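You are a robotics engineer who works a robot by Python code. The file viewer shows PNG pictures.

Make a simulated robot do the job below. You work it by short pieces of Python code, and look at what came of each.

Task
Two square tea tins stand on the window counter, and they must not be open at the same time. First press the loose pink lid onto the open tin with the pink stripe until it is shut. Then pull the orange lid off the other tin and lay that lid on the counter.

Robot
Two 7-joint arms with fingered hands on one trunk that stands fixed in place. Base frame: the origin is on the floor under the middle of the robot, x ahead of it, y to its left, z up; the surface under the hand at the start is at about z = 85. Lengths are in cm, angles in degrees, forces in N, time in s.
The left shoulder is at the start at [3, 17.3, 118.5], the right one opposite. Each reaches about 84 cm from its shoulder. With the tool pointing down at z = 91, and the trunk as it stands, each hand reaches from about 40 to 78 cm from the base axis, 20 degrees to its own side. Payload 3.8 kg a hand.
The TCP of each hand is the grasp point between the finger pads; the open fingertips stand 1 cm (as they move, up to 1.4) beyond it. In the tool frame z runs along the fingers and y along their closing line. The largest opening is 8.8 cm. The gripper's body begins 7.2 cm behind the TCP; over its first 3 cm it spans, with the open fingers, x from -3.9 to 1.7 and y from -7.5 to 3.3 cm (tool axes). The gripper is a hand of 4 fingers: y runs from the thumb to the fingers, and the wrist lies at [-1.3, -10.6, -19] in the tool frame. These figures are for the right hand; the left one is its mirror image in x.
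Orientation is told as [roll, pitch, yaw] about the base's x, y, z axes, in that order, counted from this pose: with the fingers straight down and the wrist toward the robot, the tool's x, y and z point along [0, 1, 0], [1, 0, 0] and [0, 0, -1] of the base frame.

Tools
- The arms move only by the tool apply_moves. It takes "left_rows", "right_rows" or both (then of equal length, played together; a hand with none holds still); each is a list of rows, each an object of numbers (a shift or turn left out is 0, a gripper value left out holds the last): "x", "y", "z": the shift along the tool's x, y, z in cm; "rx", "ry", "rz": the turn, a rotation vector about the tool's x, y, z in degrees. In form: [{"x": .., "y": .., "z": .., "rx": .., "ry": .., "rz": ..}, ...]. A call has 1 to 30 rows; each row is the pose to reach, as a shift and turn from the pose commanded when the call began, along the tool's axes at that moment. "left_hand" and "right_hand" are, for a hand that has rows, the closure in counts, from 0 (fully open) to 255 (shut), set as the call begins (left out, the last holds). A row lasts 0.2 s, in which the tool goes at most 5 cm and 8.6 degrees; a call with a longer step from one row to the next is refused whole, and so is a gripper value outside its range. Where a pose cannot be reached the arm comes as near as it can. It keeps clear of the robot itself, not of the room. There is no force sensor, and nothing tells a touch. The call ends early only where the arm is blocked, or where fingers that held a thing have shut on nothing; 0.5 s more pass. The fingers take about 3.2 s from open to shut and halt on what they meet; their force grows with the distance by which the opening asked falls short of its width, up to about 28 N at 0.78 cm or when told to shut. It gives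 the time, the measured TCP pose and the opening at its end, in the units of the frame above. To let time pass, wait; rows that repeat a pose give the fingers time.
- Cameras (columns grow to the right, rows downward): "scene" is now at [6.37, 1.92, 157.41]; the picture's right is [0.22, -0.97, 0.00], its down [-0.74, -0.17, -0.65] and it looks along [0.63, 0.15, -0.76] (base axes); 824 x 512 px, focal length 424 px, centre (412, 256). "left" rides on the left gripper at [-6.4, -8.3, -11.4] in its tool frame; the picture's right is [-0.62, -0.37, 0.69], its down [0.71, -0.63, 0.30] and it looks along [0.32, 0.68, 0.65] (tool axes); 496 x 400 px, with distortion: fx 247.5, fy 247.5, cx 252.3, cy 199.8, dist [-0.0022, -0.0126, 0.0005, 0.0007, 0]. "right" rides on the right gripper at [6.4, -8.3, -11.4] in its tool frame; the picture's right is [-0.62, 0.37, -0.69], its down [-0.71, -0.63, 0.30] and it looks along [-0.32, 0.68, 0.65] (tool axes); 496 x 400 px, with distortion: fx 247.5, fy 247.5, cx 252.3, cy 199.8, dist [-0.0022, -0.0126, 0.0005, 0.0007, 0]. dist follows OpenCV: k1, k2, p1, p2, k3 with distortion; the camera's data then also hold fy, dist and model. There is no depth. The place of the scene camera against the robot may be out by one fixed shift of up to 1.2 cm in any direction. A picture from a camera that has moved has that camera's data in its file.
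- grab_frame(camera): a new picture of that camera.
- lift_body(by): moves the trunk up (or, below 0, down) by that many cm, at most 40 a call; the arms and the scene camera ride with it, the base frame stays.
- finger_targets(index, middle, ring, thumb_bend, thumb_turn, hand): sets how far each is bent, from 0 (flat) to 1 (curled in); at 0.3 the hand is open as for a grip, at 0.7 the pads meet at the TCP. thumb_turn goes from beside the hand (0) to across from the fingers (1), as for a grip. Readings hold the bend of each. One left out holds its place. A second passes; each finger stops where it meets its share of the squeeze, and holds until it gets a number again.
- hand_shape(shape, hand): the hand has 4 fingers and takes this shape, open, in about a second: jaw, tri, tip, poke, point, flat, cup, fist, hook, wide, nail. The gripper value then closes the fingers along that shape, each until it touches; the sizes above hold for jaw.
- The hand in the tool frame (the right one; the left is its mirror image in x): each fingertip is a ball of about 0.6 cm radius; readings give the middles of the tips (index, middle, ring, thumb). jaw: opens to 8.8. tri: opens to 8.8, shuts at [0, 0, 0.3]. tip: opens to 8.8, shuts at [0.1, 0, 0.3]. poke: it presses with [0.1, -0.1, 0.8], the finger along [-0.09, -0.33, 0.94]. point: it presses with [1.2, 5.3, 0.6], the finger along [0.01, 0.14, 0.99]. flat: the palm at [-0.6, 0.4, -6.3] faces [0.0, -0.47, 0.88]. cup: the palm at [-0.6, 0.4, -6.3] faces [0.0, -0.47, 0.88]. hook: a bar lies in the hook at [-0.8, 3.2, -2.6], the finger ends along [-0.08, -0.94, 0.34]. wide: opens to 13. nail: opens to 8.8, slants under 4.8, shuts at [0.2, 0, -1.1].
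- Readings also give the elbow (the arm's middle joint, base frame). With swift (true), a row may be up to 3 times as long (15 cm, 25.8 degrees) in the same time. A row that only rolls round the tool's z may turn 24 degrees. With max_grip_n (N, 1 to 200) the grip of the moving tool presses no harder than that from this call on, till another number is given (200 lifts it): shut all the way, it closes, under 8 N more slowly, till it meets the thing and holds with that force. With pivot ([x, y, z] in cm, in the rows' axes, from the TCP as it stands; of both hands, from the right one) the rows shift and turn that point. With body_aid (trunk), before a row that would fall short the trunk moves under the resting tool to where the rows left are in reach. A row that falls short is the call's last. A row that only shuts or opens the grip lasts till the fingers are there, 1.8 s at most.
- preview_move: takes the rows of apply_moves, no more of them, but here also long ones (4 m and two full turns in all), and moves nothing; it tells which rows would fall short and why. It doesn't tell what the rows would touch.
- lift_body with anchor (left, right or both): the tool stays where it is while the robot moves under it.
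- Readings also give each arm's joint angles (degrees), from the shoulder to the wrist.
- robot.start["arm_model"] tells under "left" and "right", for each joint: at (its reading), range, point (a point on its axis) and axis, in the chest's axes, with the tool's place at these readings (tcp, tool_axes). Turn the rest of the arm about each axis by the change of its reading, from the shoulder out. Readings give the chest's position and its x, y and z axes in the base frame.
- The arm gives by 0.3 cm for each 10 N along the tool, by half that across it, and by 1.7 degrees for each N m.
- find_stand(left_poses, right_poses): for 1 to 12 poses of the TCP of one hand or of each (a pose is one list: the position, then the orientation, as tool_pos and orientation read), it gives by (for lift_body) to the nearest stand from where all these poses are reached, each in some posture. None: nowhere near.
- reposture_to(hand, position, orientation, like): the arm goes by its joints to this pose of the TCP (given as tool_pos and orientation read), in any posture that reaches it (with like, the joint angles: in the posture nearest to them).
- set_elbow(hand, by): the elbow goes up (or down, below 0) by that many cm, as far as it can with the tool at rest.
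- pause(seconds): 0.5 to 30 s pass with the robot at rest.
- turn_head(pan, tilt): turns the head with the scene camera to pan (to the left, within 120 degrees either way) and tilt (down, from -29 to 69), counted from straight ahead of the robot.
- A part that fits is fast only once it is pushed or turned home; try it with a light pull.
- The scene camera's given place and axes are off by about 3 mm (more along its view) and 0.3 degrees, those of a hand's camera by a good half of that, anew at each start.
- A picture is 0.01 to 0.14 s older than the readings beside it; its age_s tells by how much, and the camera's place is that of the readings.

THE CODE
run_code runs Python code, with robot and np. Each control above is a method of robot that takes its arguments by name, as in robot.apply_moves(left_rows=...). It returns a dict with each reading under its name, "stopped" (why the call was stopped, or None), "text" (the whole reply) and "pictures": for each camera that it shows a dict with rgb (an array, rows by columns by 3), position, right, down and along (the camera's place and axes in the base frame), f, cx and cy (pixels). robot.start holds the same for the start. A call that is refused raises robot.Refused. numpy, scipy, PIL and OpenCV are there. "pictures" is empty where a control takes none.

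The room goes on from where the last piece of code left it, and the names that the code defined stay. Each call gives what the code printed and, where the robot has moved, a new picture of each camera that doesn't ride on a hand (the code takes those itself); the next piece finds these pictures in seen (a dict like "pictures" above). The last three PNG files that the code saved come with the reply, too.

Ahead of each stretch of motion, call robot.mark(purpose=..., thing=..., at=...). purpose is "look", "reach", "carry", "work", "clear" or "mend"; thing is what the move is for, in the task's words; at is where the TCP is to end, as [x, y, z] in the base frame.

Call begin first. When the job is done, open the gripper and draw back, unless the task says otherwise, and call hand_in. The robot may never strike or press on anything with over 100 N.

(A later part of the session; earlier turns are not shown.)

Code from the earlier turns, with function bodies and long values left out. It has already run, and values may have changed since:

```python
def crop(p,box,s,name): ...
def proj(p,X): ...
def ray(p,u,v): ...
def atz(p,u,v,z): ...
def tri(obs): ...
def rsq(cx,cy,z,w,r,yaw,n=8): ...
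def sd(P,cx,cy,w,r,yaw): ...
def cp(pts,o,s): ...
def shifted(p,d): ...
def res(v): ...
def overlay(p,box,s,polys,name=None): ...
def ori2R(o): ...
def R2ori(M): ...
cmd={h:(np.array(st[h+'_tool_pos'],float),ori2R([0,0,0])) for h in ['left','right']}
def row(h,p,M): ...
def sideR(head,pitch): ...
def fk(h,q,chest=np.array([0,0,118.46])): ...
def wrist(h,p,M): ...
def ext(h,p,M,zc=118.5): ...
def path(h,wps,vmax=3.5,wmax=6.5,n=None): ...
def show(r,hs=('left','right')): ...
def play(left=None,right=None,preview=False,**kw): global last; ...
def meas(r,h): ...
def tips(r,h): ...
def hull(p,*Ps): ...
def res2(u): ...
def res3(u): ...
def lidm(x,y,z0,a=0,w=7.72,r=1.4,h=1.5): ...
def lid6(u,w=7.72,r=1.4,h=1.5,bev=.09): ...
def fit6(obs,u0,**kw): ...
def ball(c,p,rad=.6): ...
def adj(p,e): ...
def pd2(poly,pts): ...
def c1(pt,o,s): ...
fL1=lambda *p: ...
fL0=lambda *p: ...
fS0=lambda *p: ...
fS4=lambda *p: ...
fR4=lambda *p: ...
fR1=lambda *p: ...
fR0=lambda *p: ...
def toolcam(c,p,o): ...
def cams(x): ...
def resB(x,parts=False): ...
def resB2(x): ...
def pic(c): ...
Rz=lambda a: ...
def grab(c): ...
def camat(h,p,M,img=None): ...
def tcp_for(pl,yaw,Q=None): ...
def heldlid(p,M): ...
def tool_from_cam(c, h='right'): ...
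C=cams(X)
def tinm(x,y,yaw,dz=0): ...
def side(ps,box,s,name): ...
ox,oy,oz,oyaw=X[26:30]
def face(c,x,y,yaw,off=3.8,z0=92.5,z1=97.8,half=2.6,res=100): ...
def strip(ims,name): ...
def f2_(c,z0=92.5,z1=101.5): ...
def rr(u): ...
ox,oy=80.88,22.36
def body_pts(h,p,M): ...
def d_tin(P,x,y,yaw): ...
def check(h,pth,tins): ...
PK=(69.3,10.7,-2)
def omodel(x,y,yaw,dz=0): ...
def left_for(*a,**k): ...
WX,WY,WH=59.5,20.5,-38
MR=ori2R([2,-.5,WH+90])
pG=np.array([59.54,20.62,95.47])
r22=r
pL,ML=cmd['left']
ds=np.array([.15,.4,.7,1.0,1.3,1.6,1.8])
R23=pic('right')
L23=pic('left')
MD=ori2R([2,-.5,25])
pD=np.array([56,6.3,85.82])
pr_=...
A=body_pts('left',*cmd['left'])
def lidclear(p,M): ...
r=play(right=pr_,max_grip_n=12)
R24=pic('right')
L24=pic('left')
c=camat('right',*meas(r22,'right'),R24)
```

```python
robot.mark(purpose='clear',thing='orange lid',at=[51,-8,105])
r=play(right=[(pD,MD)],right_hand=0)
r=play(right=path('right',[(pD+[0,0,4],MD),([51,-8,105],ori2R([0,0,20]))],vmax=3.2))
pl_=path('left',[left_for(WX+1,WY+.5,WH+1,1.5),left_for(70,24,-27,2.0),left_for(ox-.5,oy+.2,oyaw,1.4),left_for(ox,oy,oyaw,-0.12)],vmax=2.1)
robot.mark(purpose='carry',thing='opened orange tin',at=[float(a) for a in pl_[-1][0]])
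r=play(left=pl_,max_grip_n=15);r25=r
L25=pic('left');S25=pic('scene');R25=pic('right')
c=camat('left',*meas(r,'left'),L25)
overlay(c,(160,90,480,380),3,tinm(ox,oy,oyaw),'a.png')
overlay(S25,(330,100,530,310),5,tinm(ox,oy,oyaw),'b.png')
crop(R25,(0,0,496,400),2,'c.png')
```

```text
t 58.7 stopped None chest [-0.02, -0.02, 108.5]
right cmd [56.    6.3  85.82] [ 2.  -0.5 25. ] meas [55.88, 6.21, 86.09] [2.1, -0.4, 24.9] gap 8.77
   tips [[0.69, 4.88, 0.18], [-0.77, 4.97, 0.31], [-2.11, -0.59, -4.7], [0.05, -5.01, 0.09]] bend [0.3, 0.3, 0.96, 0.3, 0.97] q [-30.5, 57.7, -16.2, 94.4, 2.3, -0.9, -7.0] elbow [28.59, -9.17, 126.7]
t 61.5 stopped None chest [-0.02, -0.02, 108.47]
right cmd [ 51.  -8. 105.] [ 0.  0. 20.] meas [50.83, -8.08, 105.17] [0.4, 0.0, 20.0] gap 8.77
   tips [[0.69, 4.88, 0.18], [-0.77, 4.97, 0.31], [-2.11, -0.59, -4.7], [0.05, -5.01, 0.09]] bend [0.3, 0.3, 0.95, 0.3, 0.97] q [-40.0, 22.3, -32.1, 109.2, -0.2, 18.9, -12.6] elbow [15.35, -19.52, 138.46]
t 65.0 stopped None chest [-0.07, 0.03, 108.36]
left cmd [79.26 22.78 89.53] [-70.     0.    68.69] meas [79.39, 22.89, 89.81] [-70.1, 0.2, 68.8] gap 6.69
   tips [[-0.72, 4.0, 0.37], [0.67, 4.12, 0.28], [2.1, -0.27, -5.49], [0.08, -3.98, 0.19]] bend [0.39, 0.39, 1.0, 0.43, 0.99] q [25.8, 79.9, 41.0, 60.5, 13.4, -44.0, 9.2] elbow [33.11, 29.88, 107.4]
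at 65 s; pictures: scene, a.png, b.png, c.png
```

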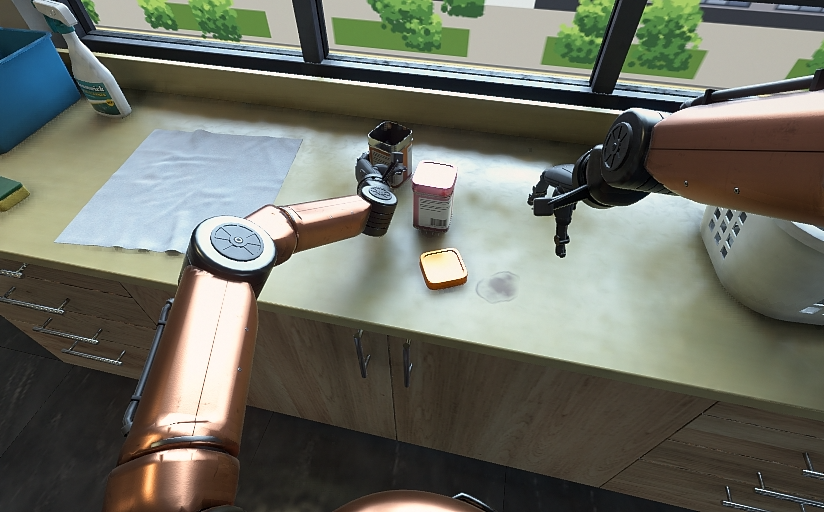

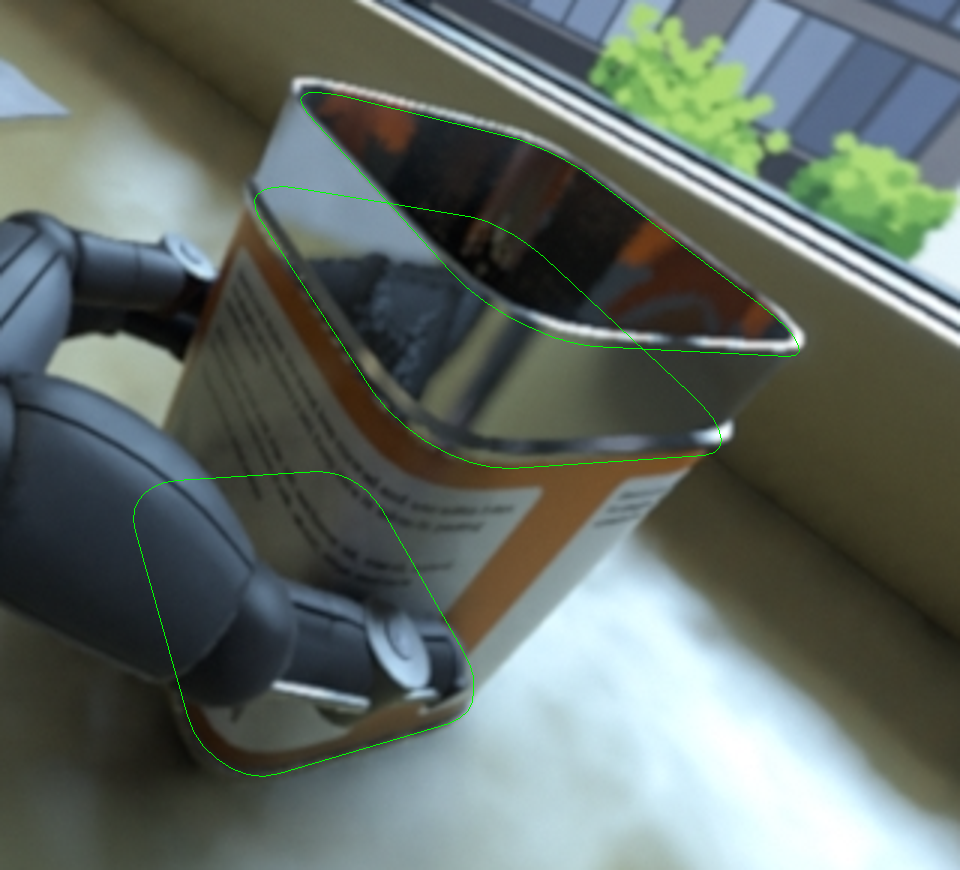

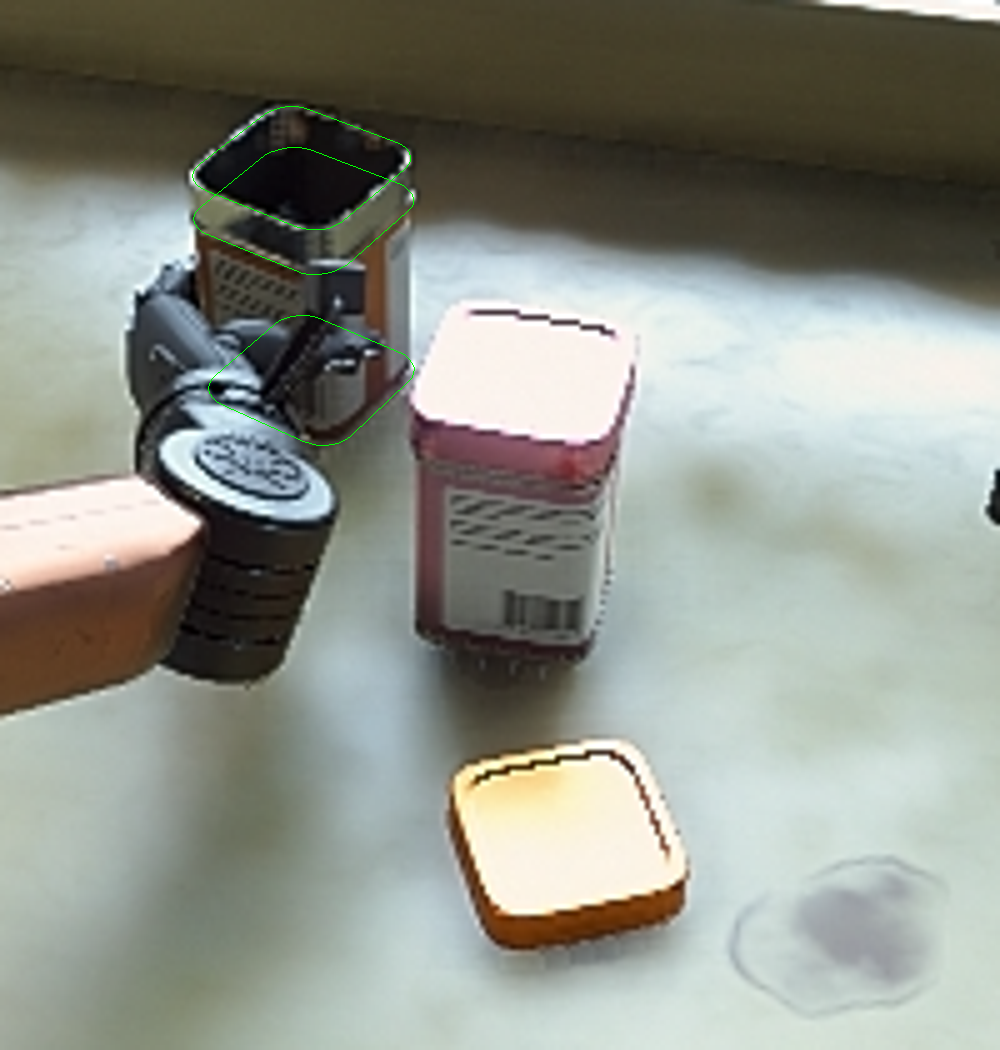

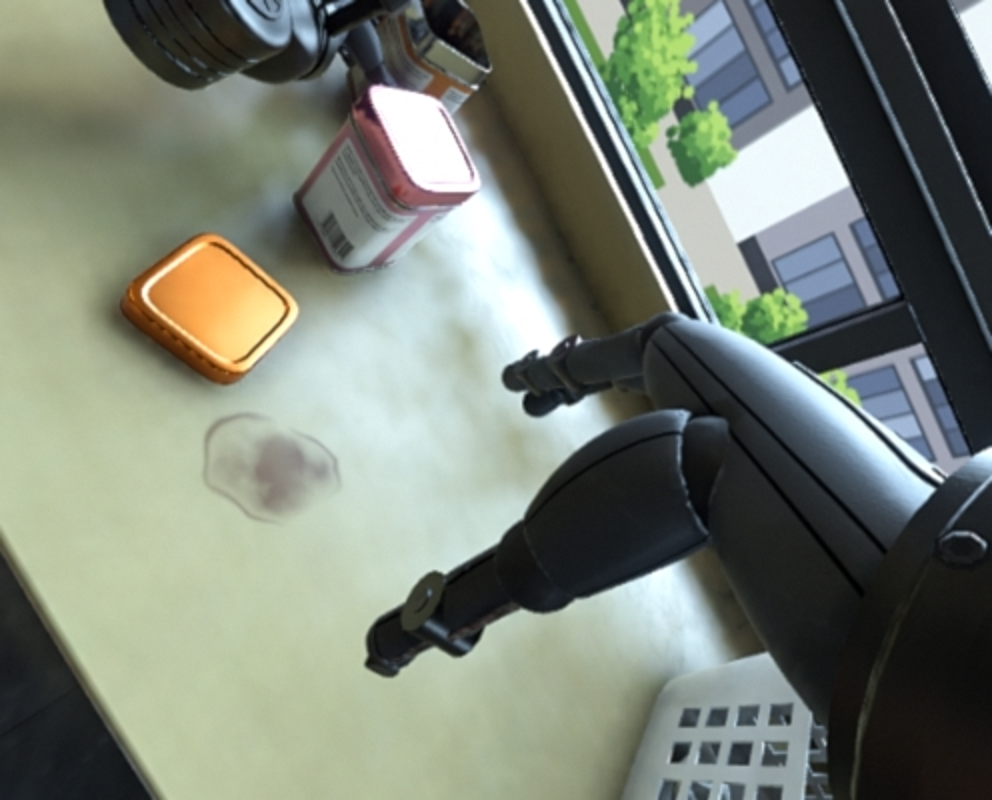

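```python
robot.mark(purpose='clear',thing='opened orange tin',at=[60,32,102])
r=play(left=[cmd['left']],left_hand=0)
pl_=path('left',[left_for(ox,oy,oyaw,.8,5.0),([60,32,102],sideR(oyaw,32))],vmax=3)
check('left',pl_,[PK])
r=play(left=pl_)
S26=pic('scene');R26=pic('right');L26=pic('left')
side([C['S4'],S26],(355,105,480,300),5,'a.png')
crop(R26,(40,0,260,200),5,'b.png')
crop(L26,(0,0,496,400),2,'c.png')
```

```text
t 66.1 stopped None chest [-0.06, 0.02, 108.36]
left cmd [79.26 22.78 89.53] [-70.     0.    68.69] meas [79.4, 22.83, 89.55] [-70.0, 0.1, 68.8] gap 8.8
   tips [[-0.69, 4.99, 0.19], [0.68, 4.97, 0.24], [1.99, -0.6, -4.81], [0.05, -5.05, 0.06]] bend [0.3, 0.3, 0.96, 0.3, 0.97] q [25.8, 80.0, 40.9, 60.4, 13.4, -44.0, 9.1] elbow [33.07, 29.69, 106.9]
{'thumb': array([4.64, 3.83]), 'fingers': array([13.89,  2.97]), 'thenar': array([5.72, 4.62]), 'palm': array([8.28, 3.36]), 'flange': array([3.13, 3.63]), 'wrist': array([4.18, 4.34]), 'cam': array([ 2.63, 12.96])}
t 68.9 stopped None chest [0.06, -0.02, 108.51]
left cmd [ 60.  32. 102.] [-58.     0.    68.69] meas [59.93, 32.15, 102.05] [-58.0, -0.1, 68.8] gap 8.67
   tips [[-0.69, 4.99, 0.19], [0.68, 4.97, 0.24], [2.05, -0.61, -4.68], [0.05, -5.05, 0.06]] bend [0.3, 0.3, 0.95, 0.29, 0.97] q [51.6, 35.1, 47.7, 115.4, 32.0, -47.1, 5.9] elbow [17.95, 39.5, 127.19]
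at 69 s; pictures: scene, a.png, b.png, c.png
```

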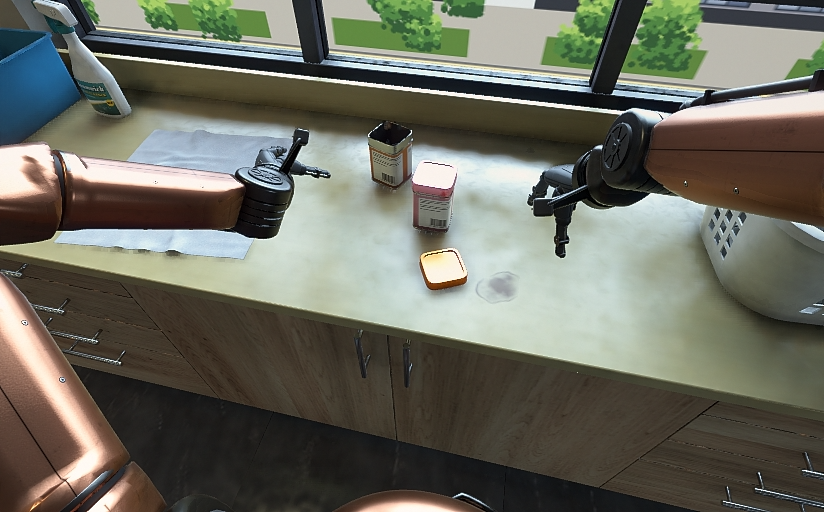

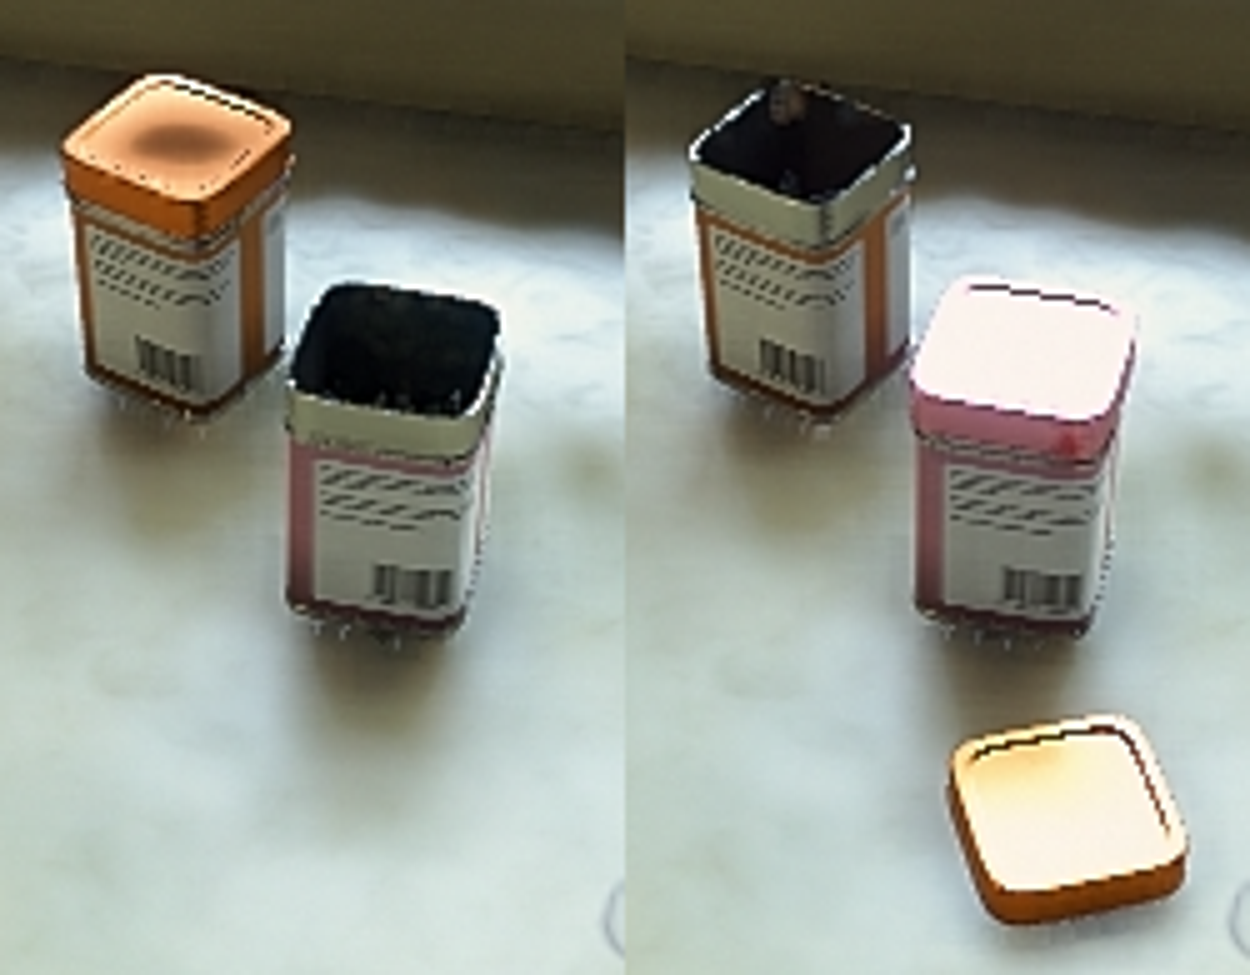

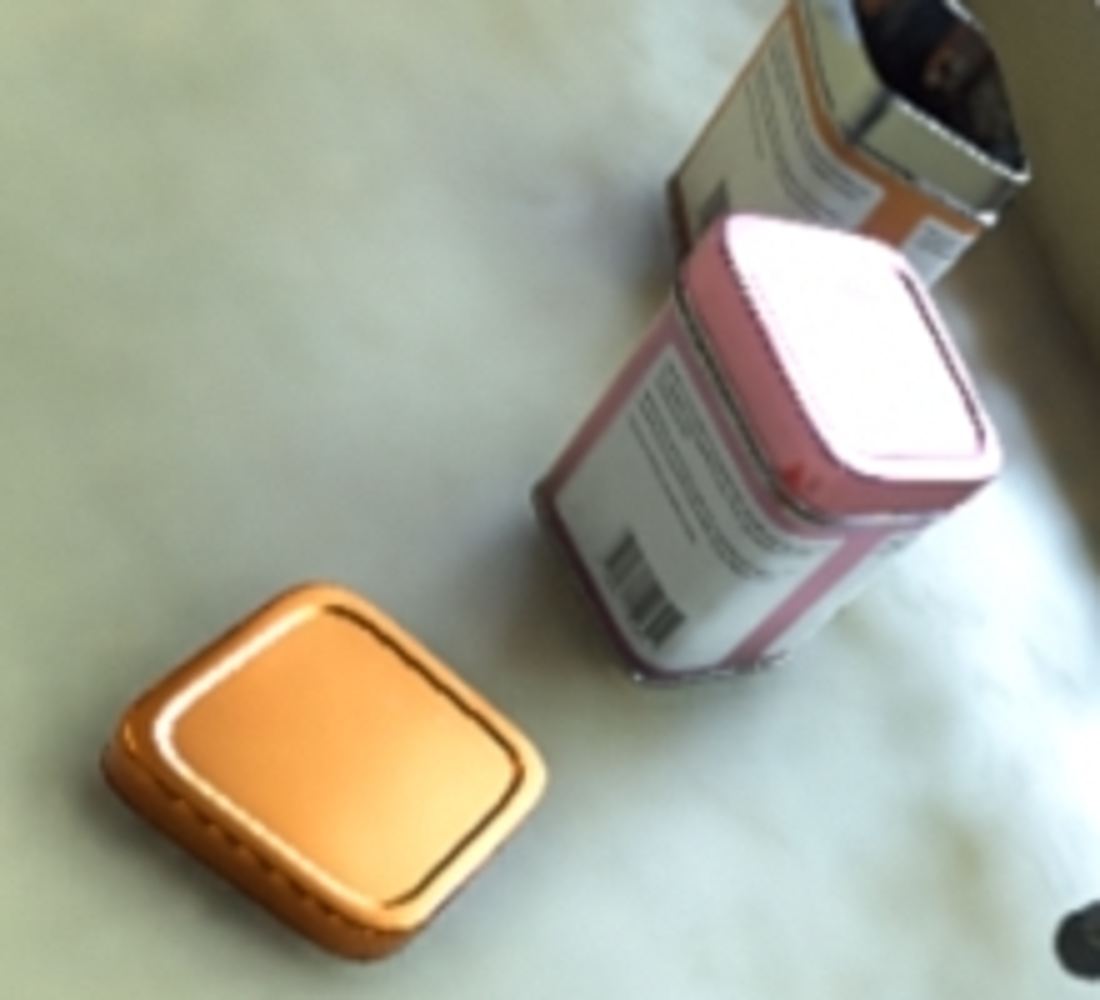

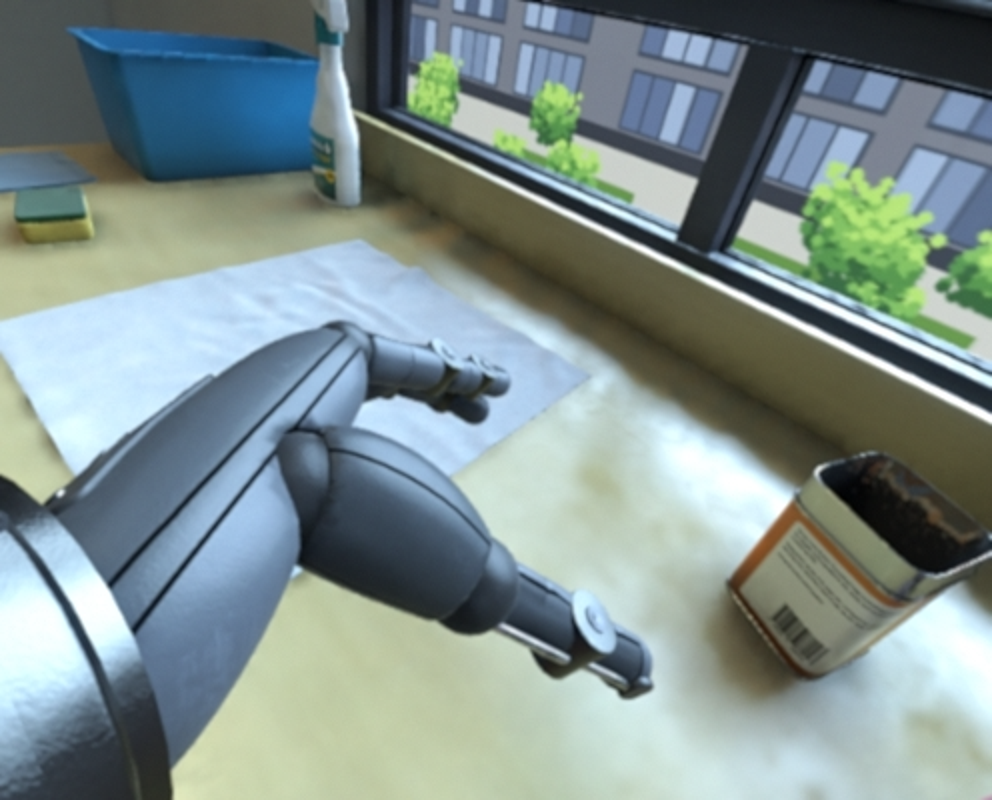

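Request:
hand_in()

```text
Handed in.
```

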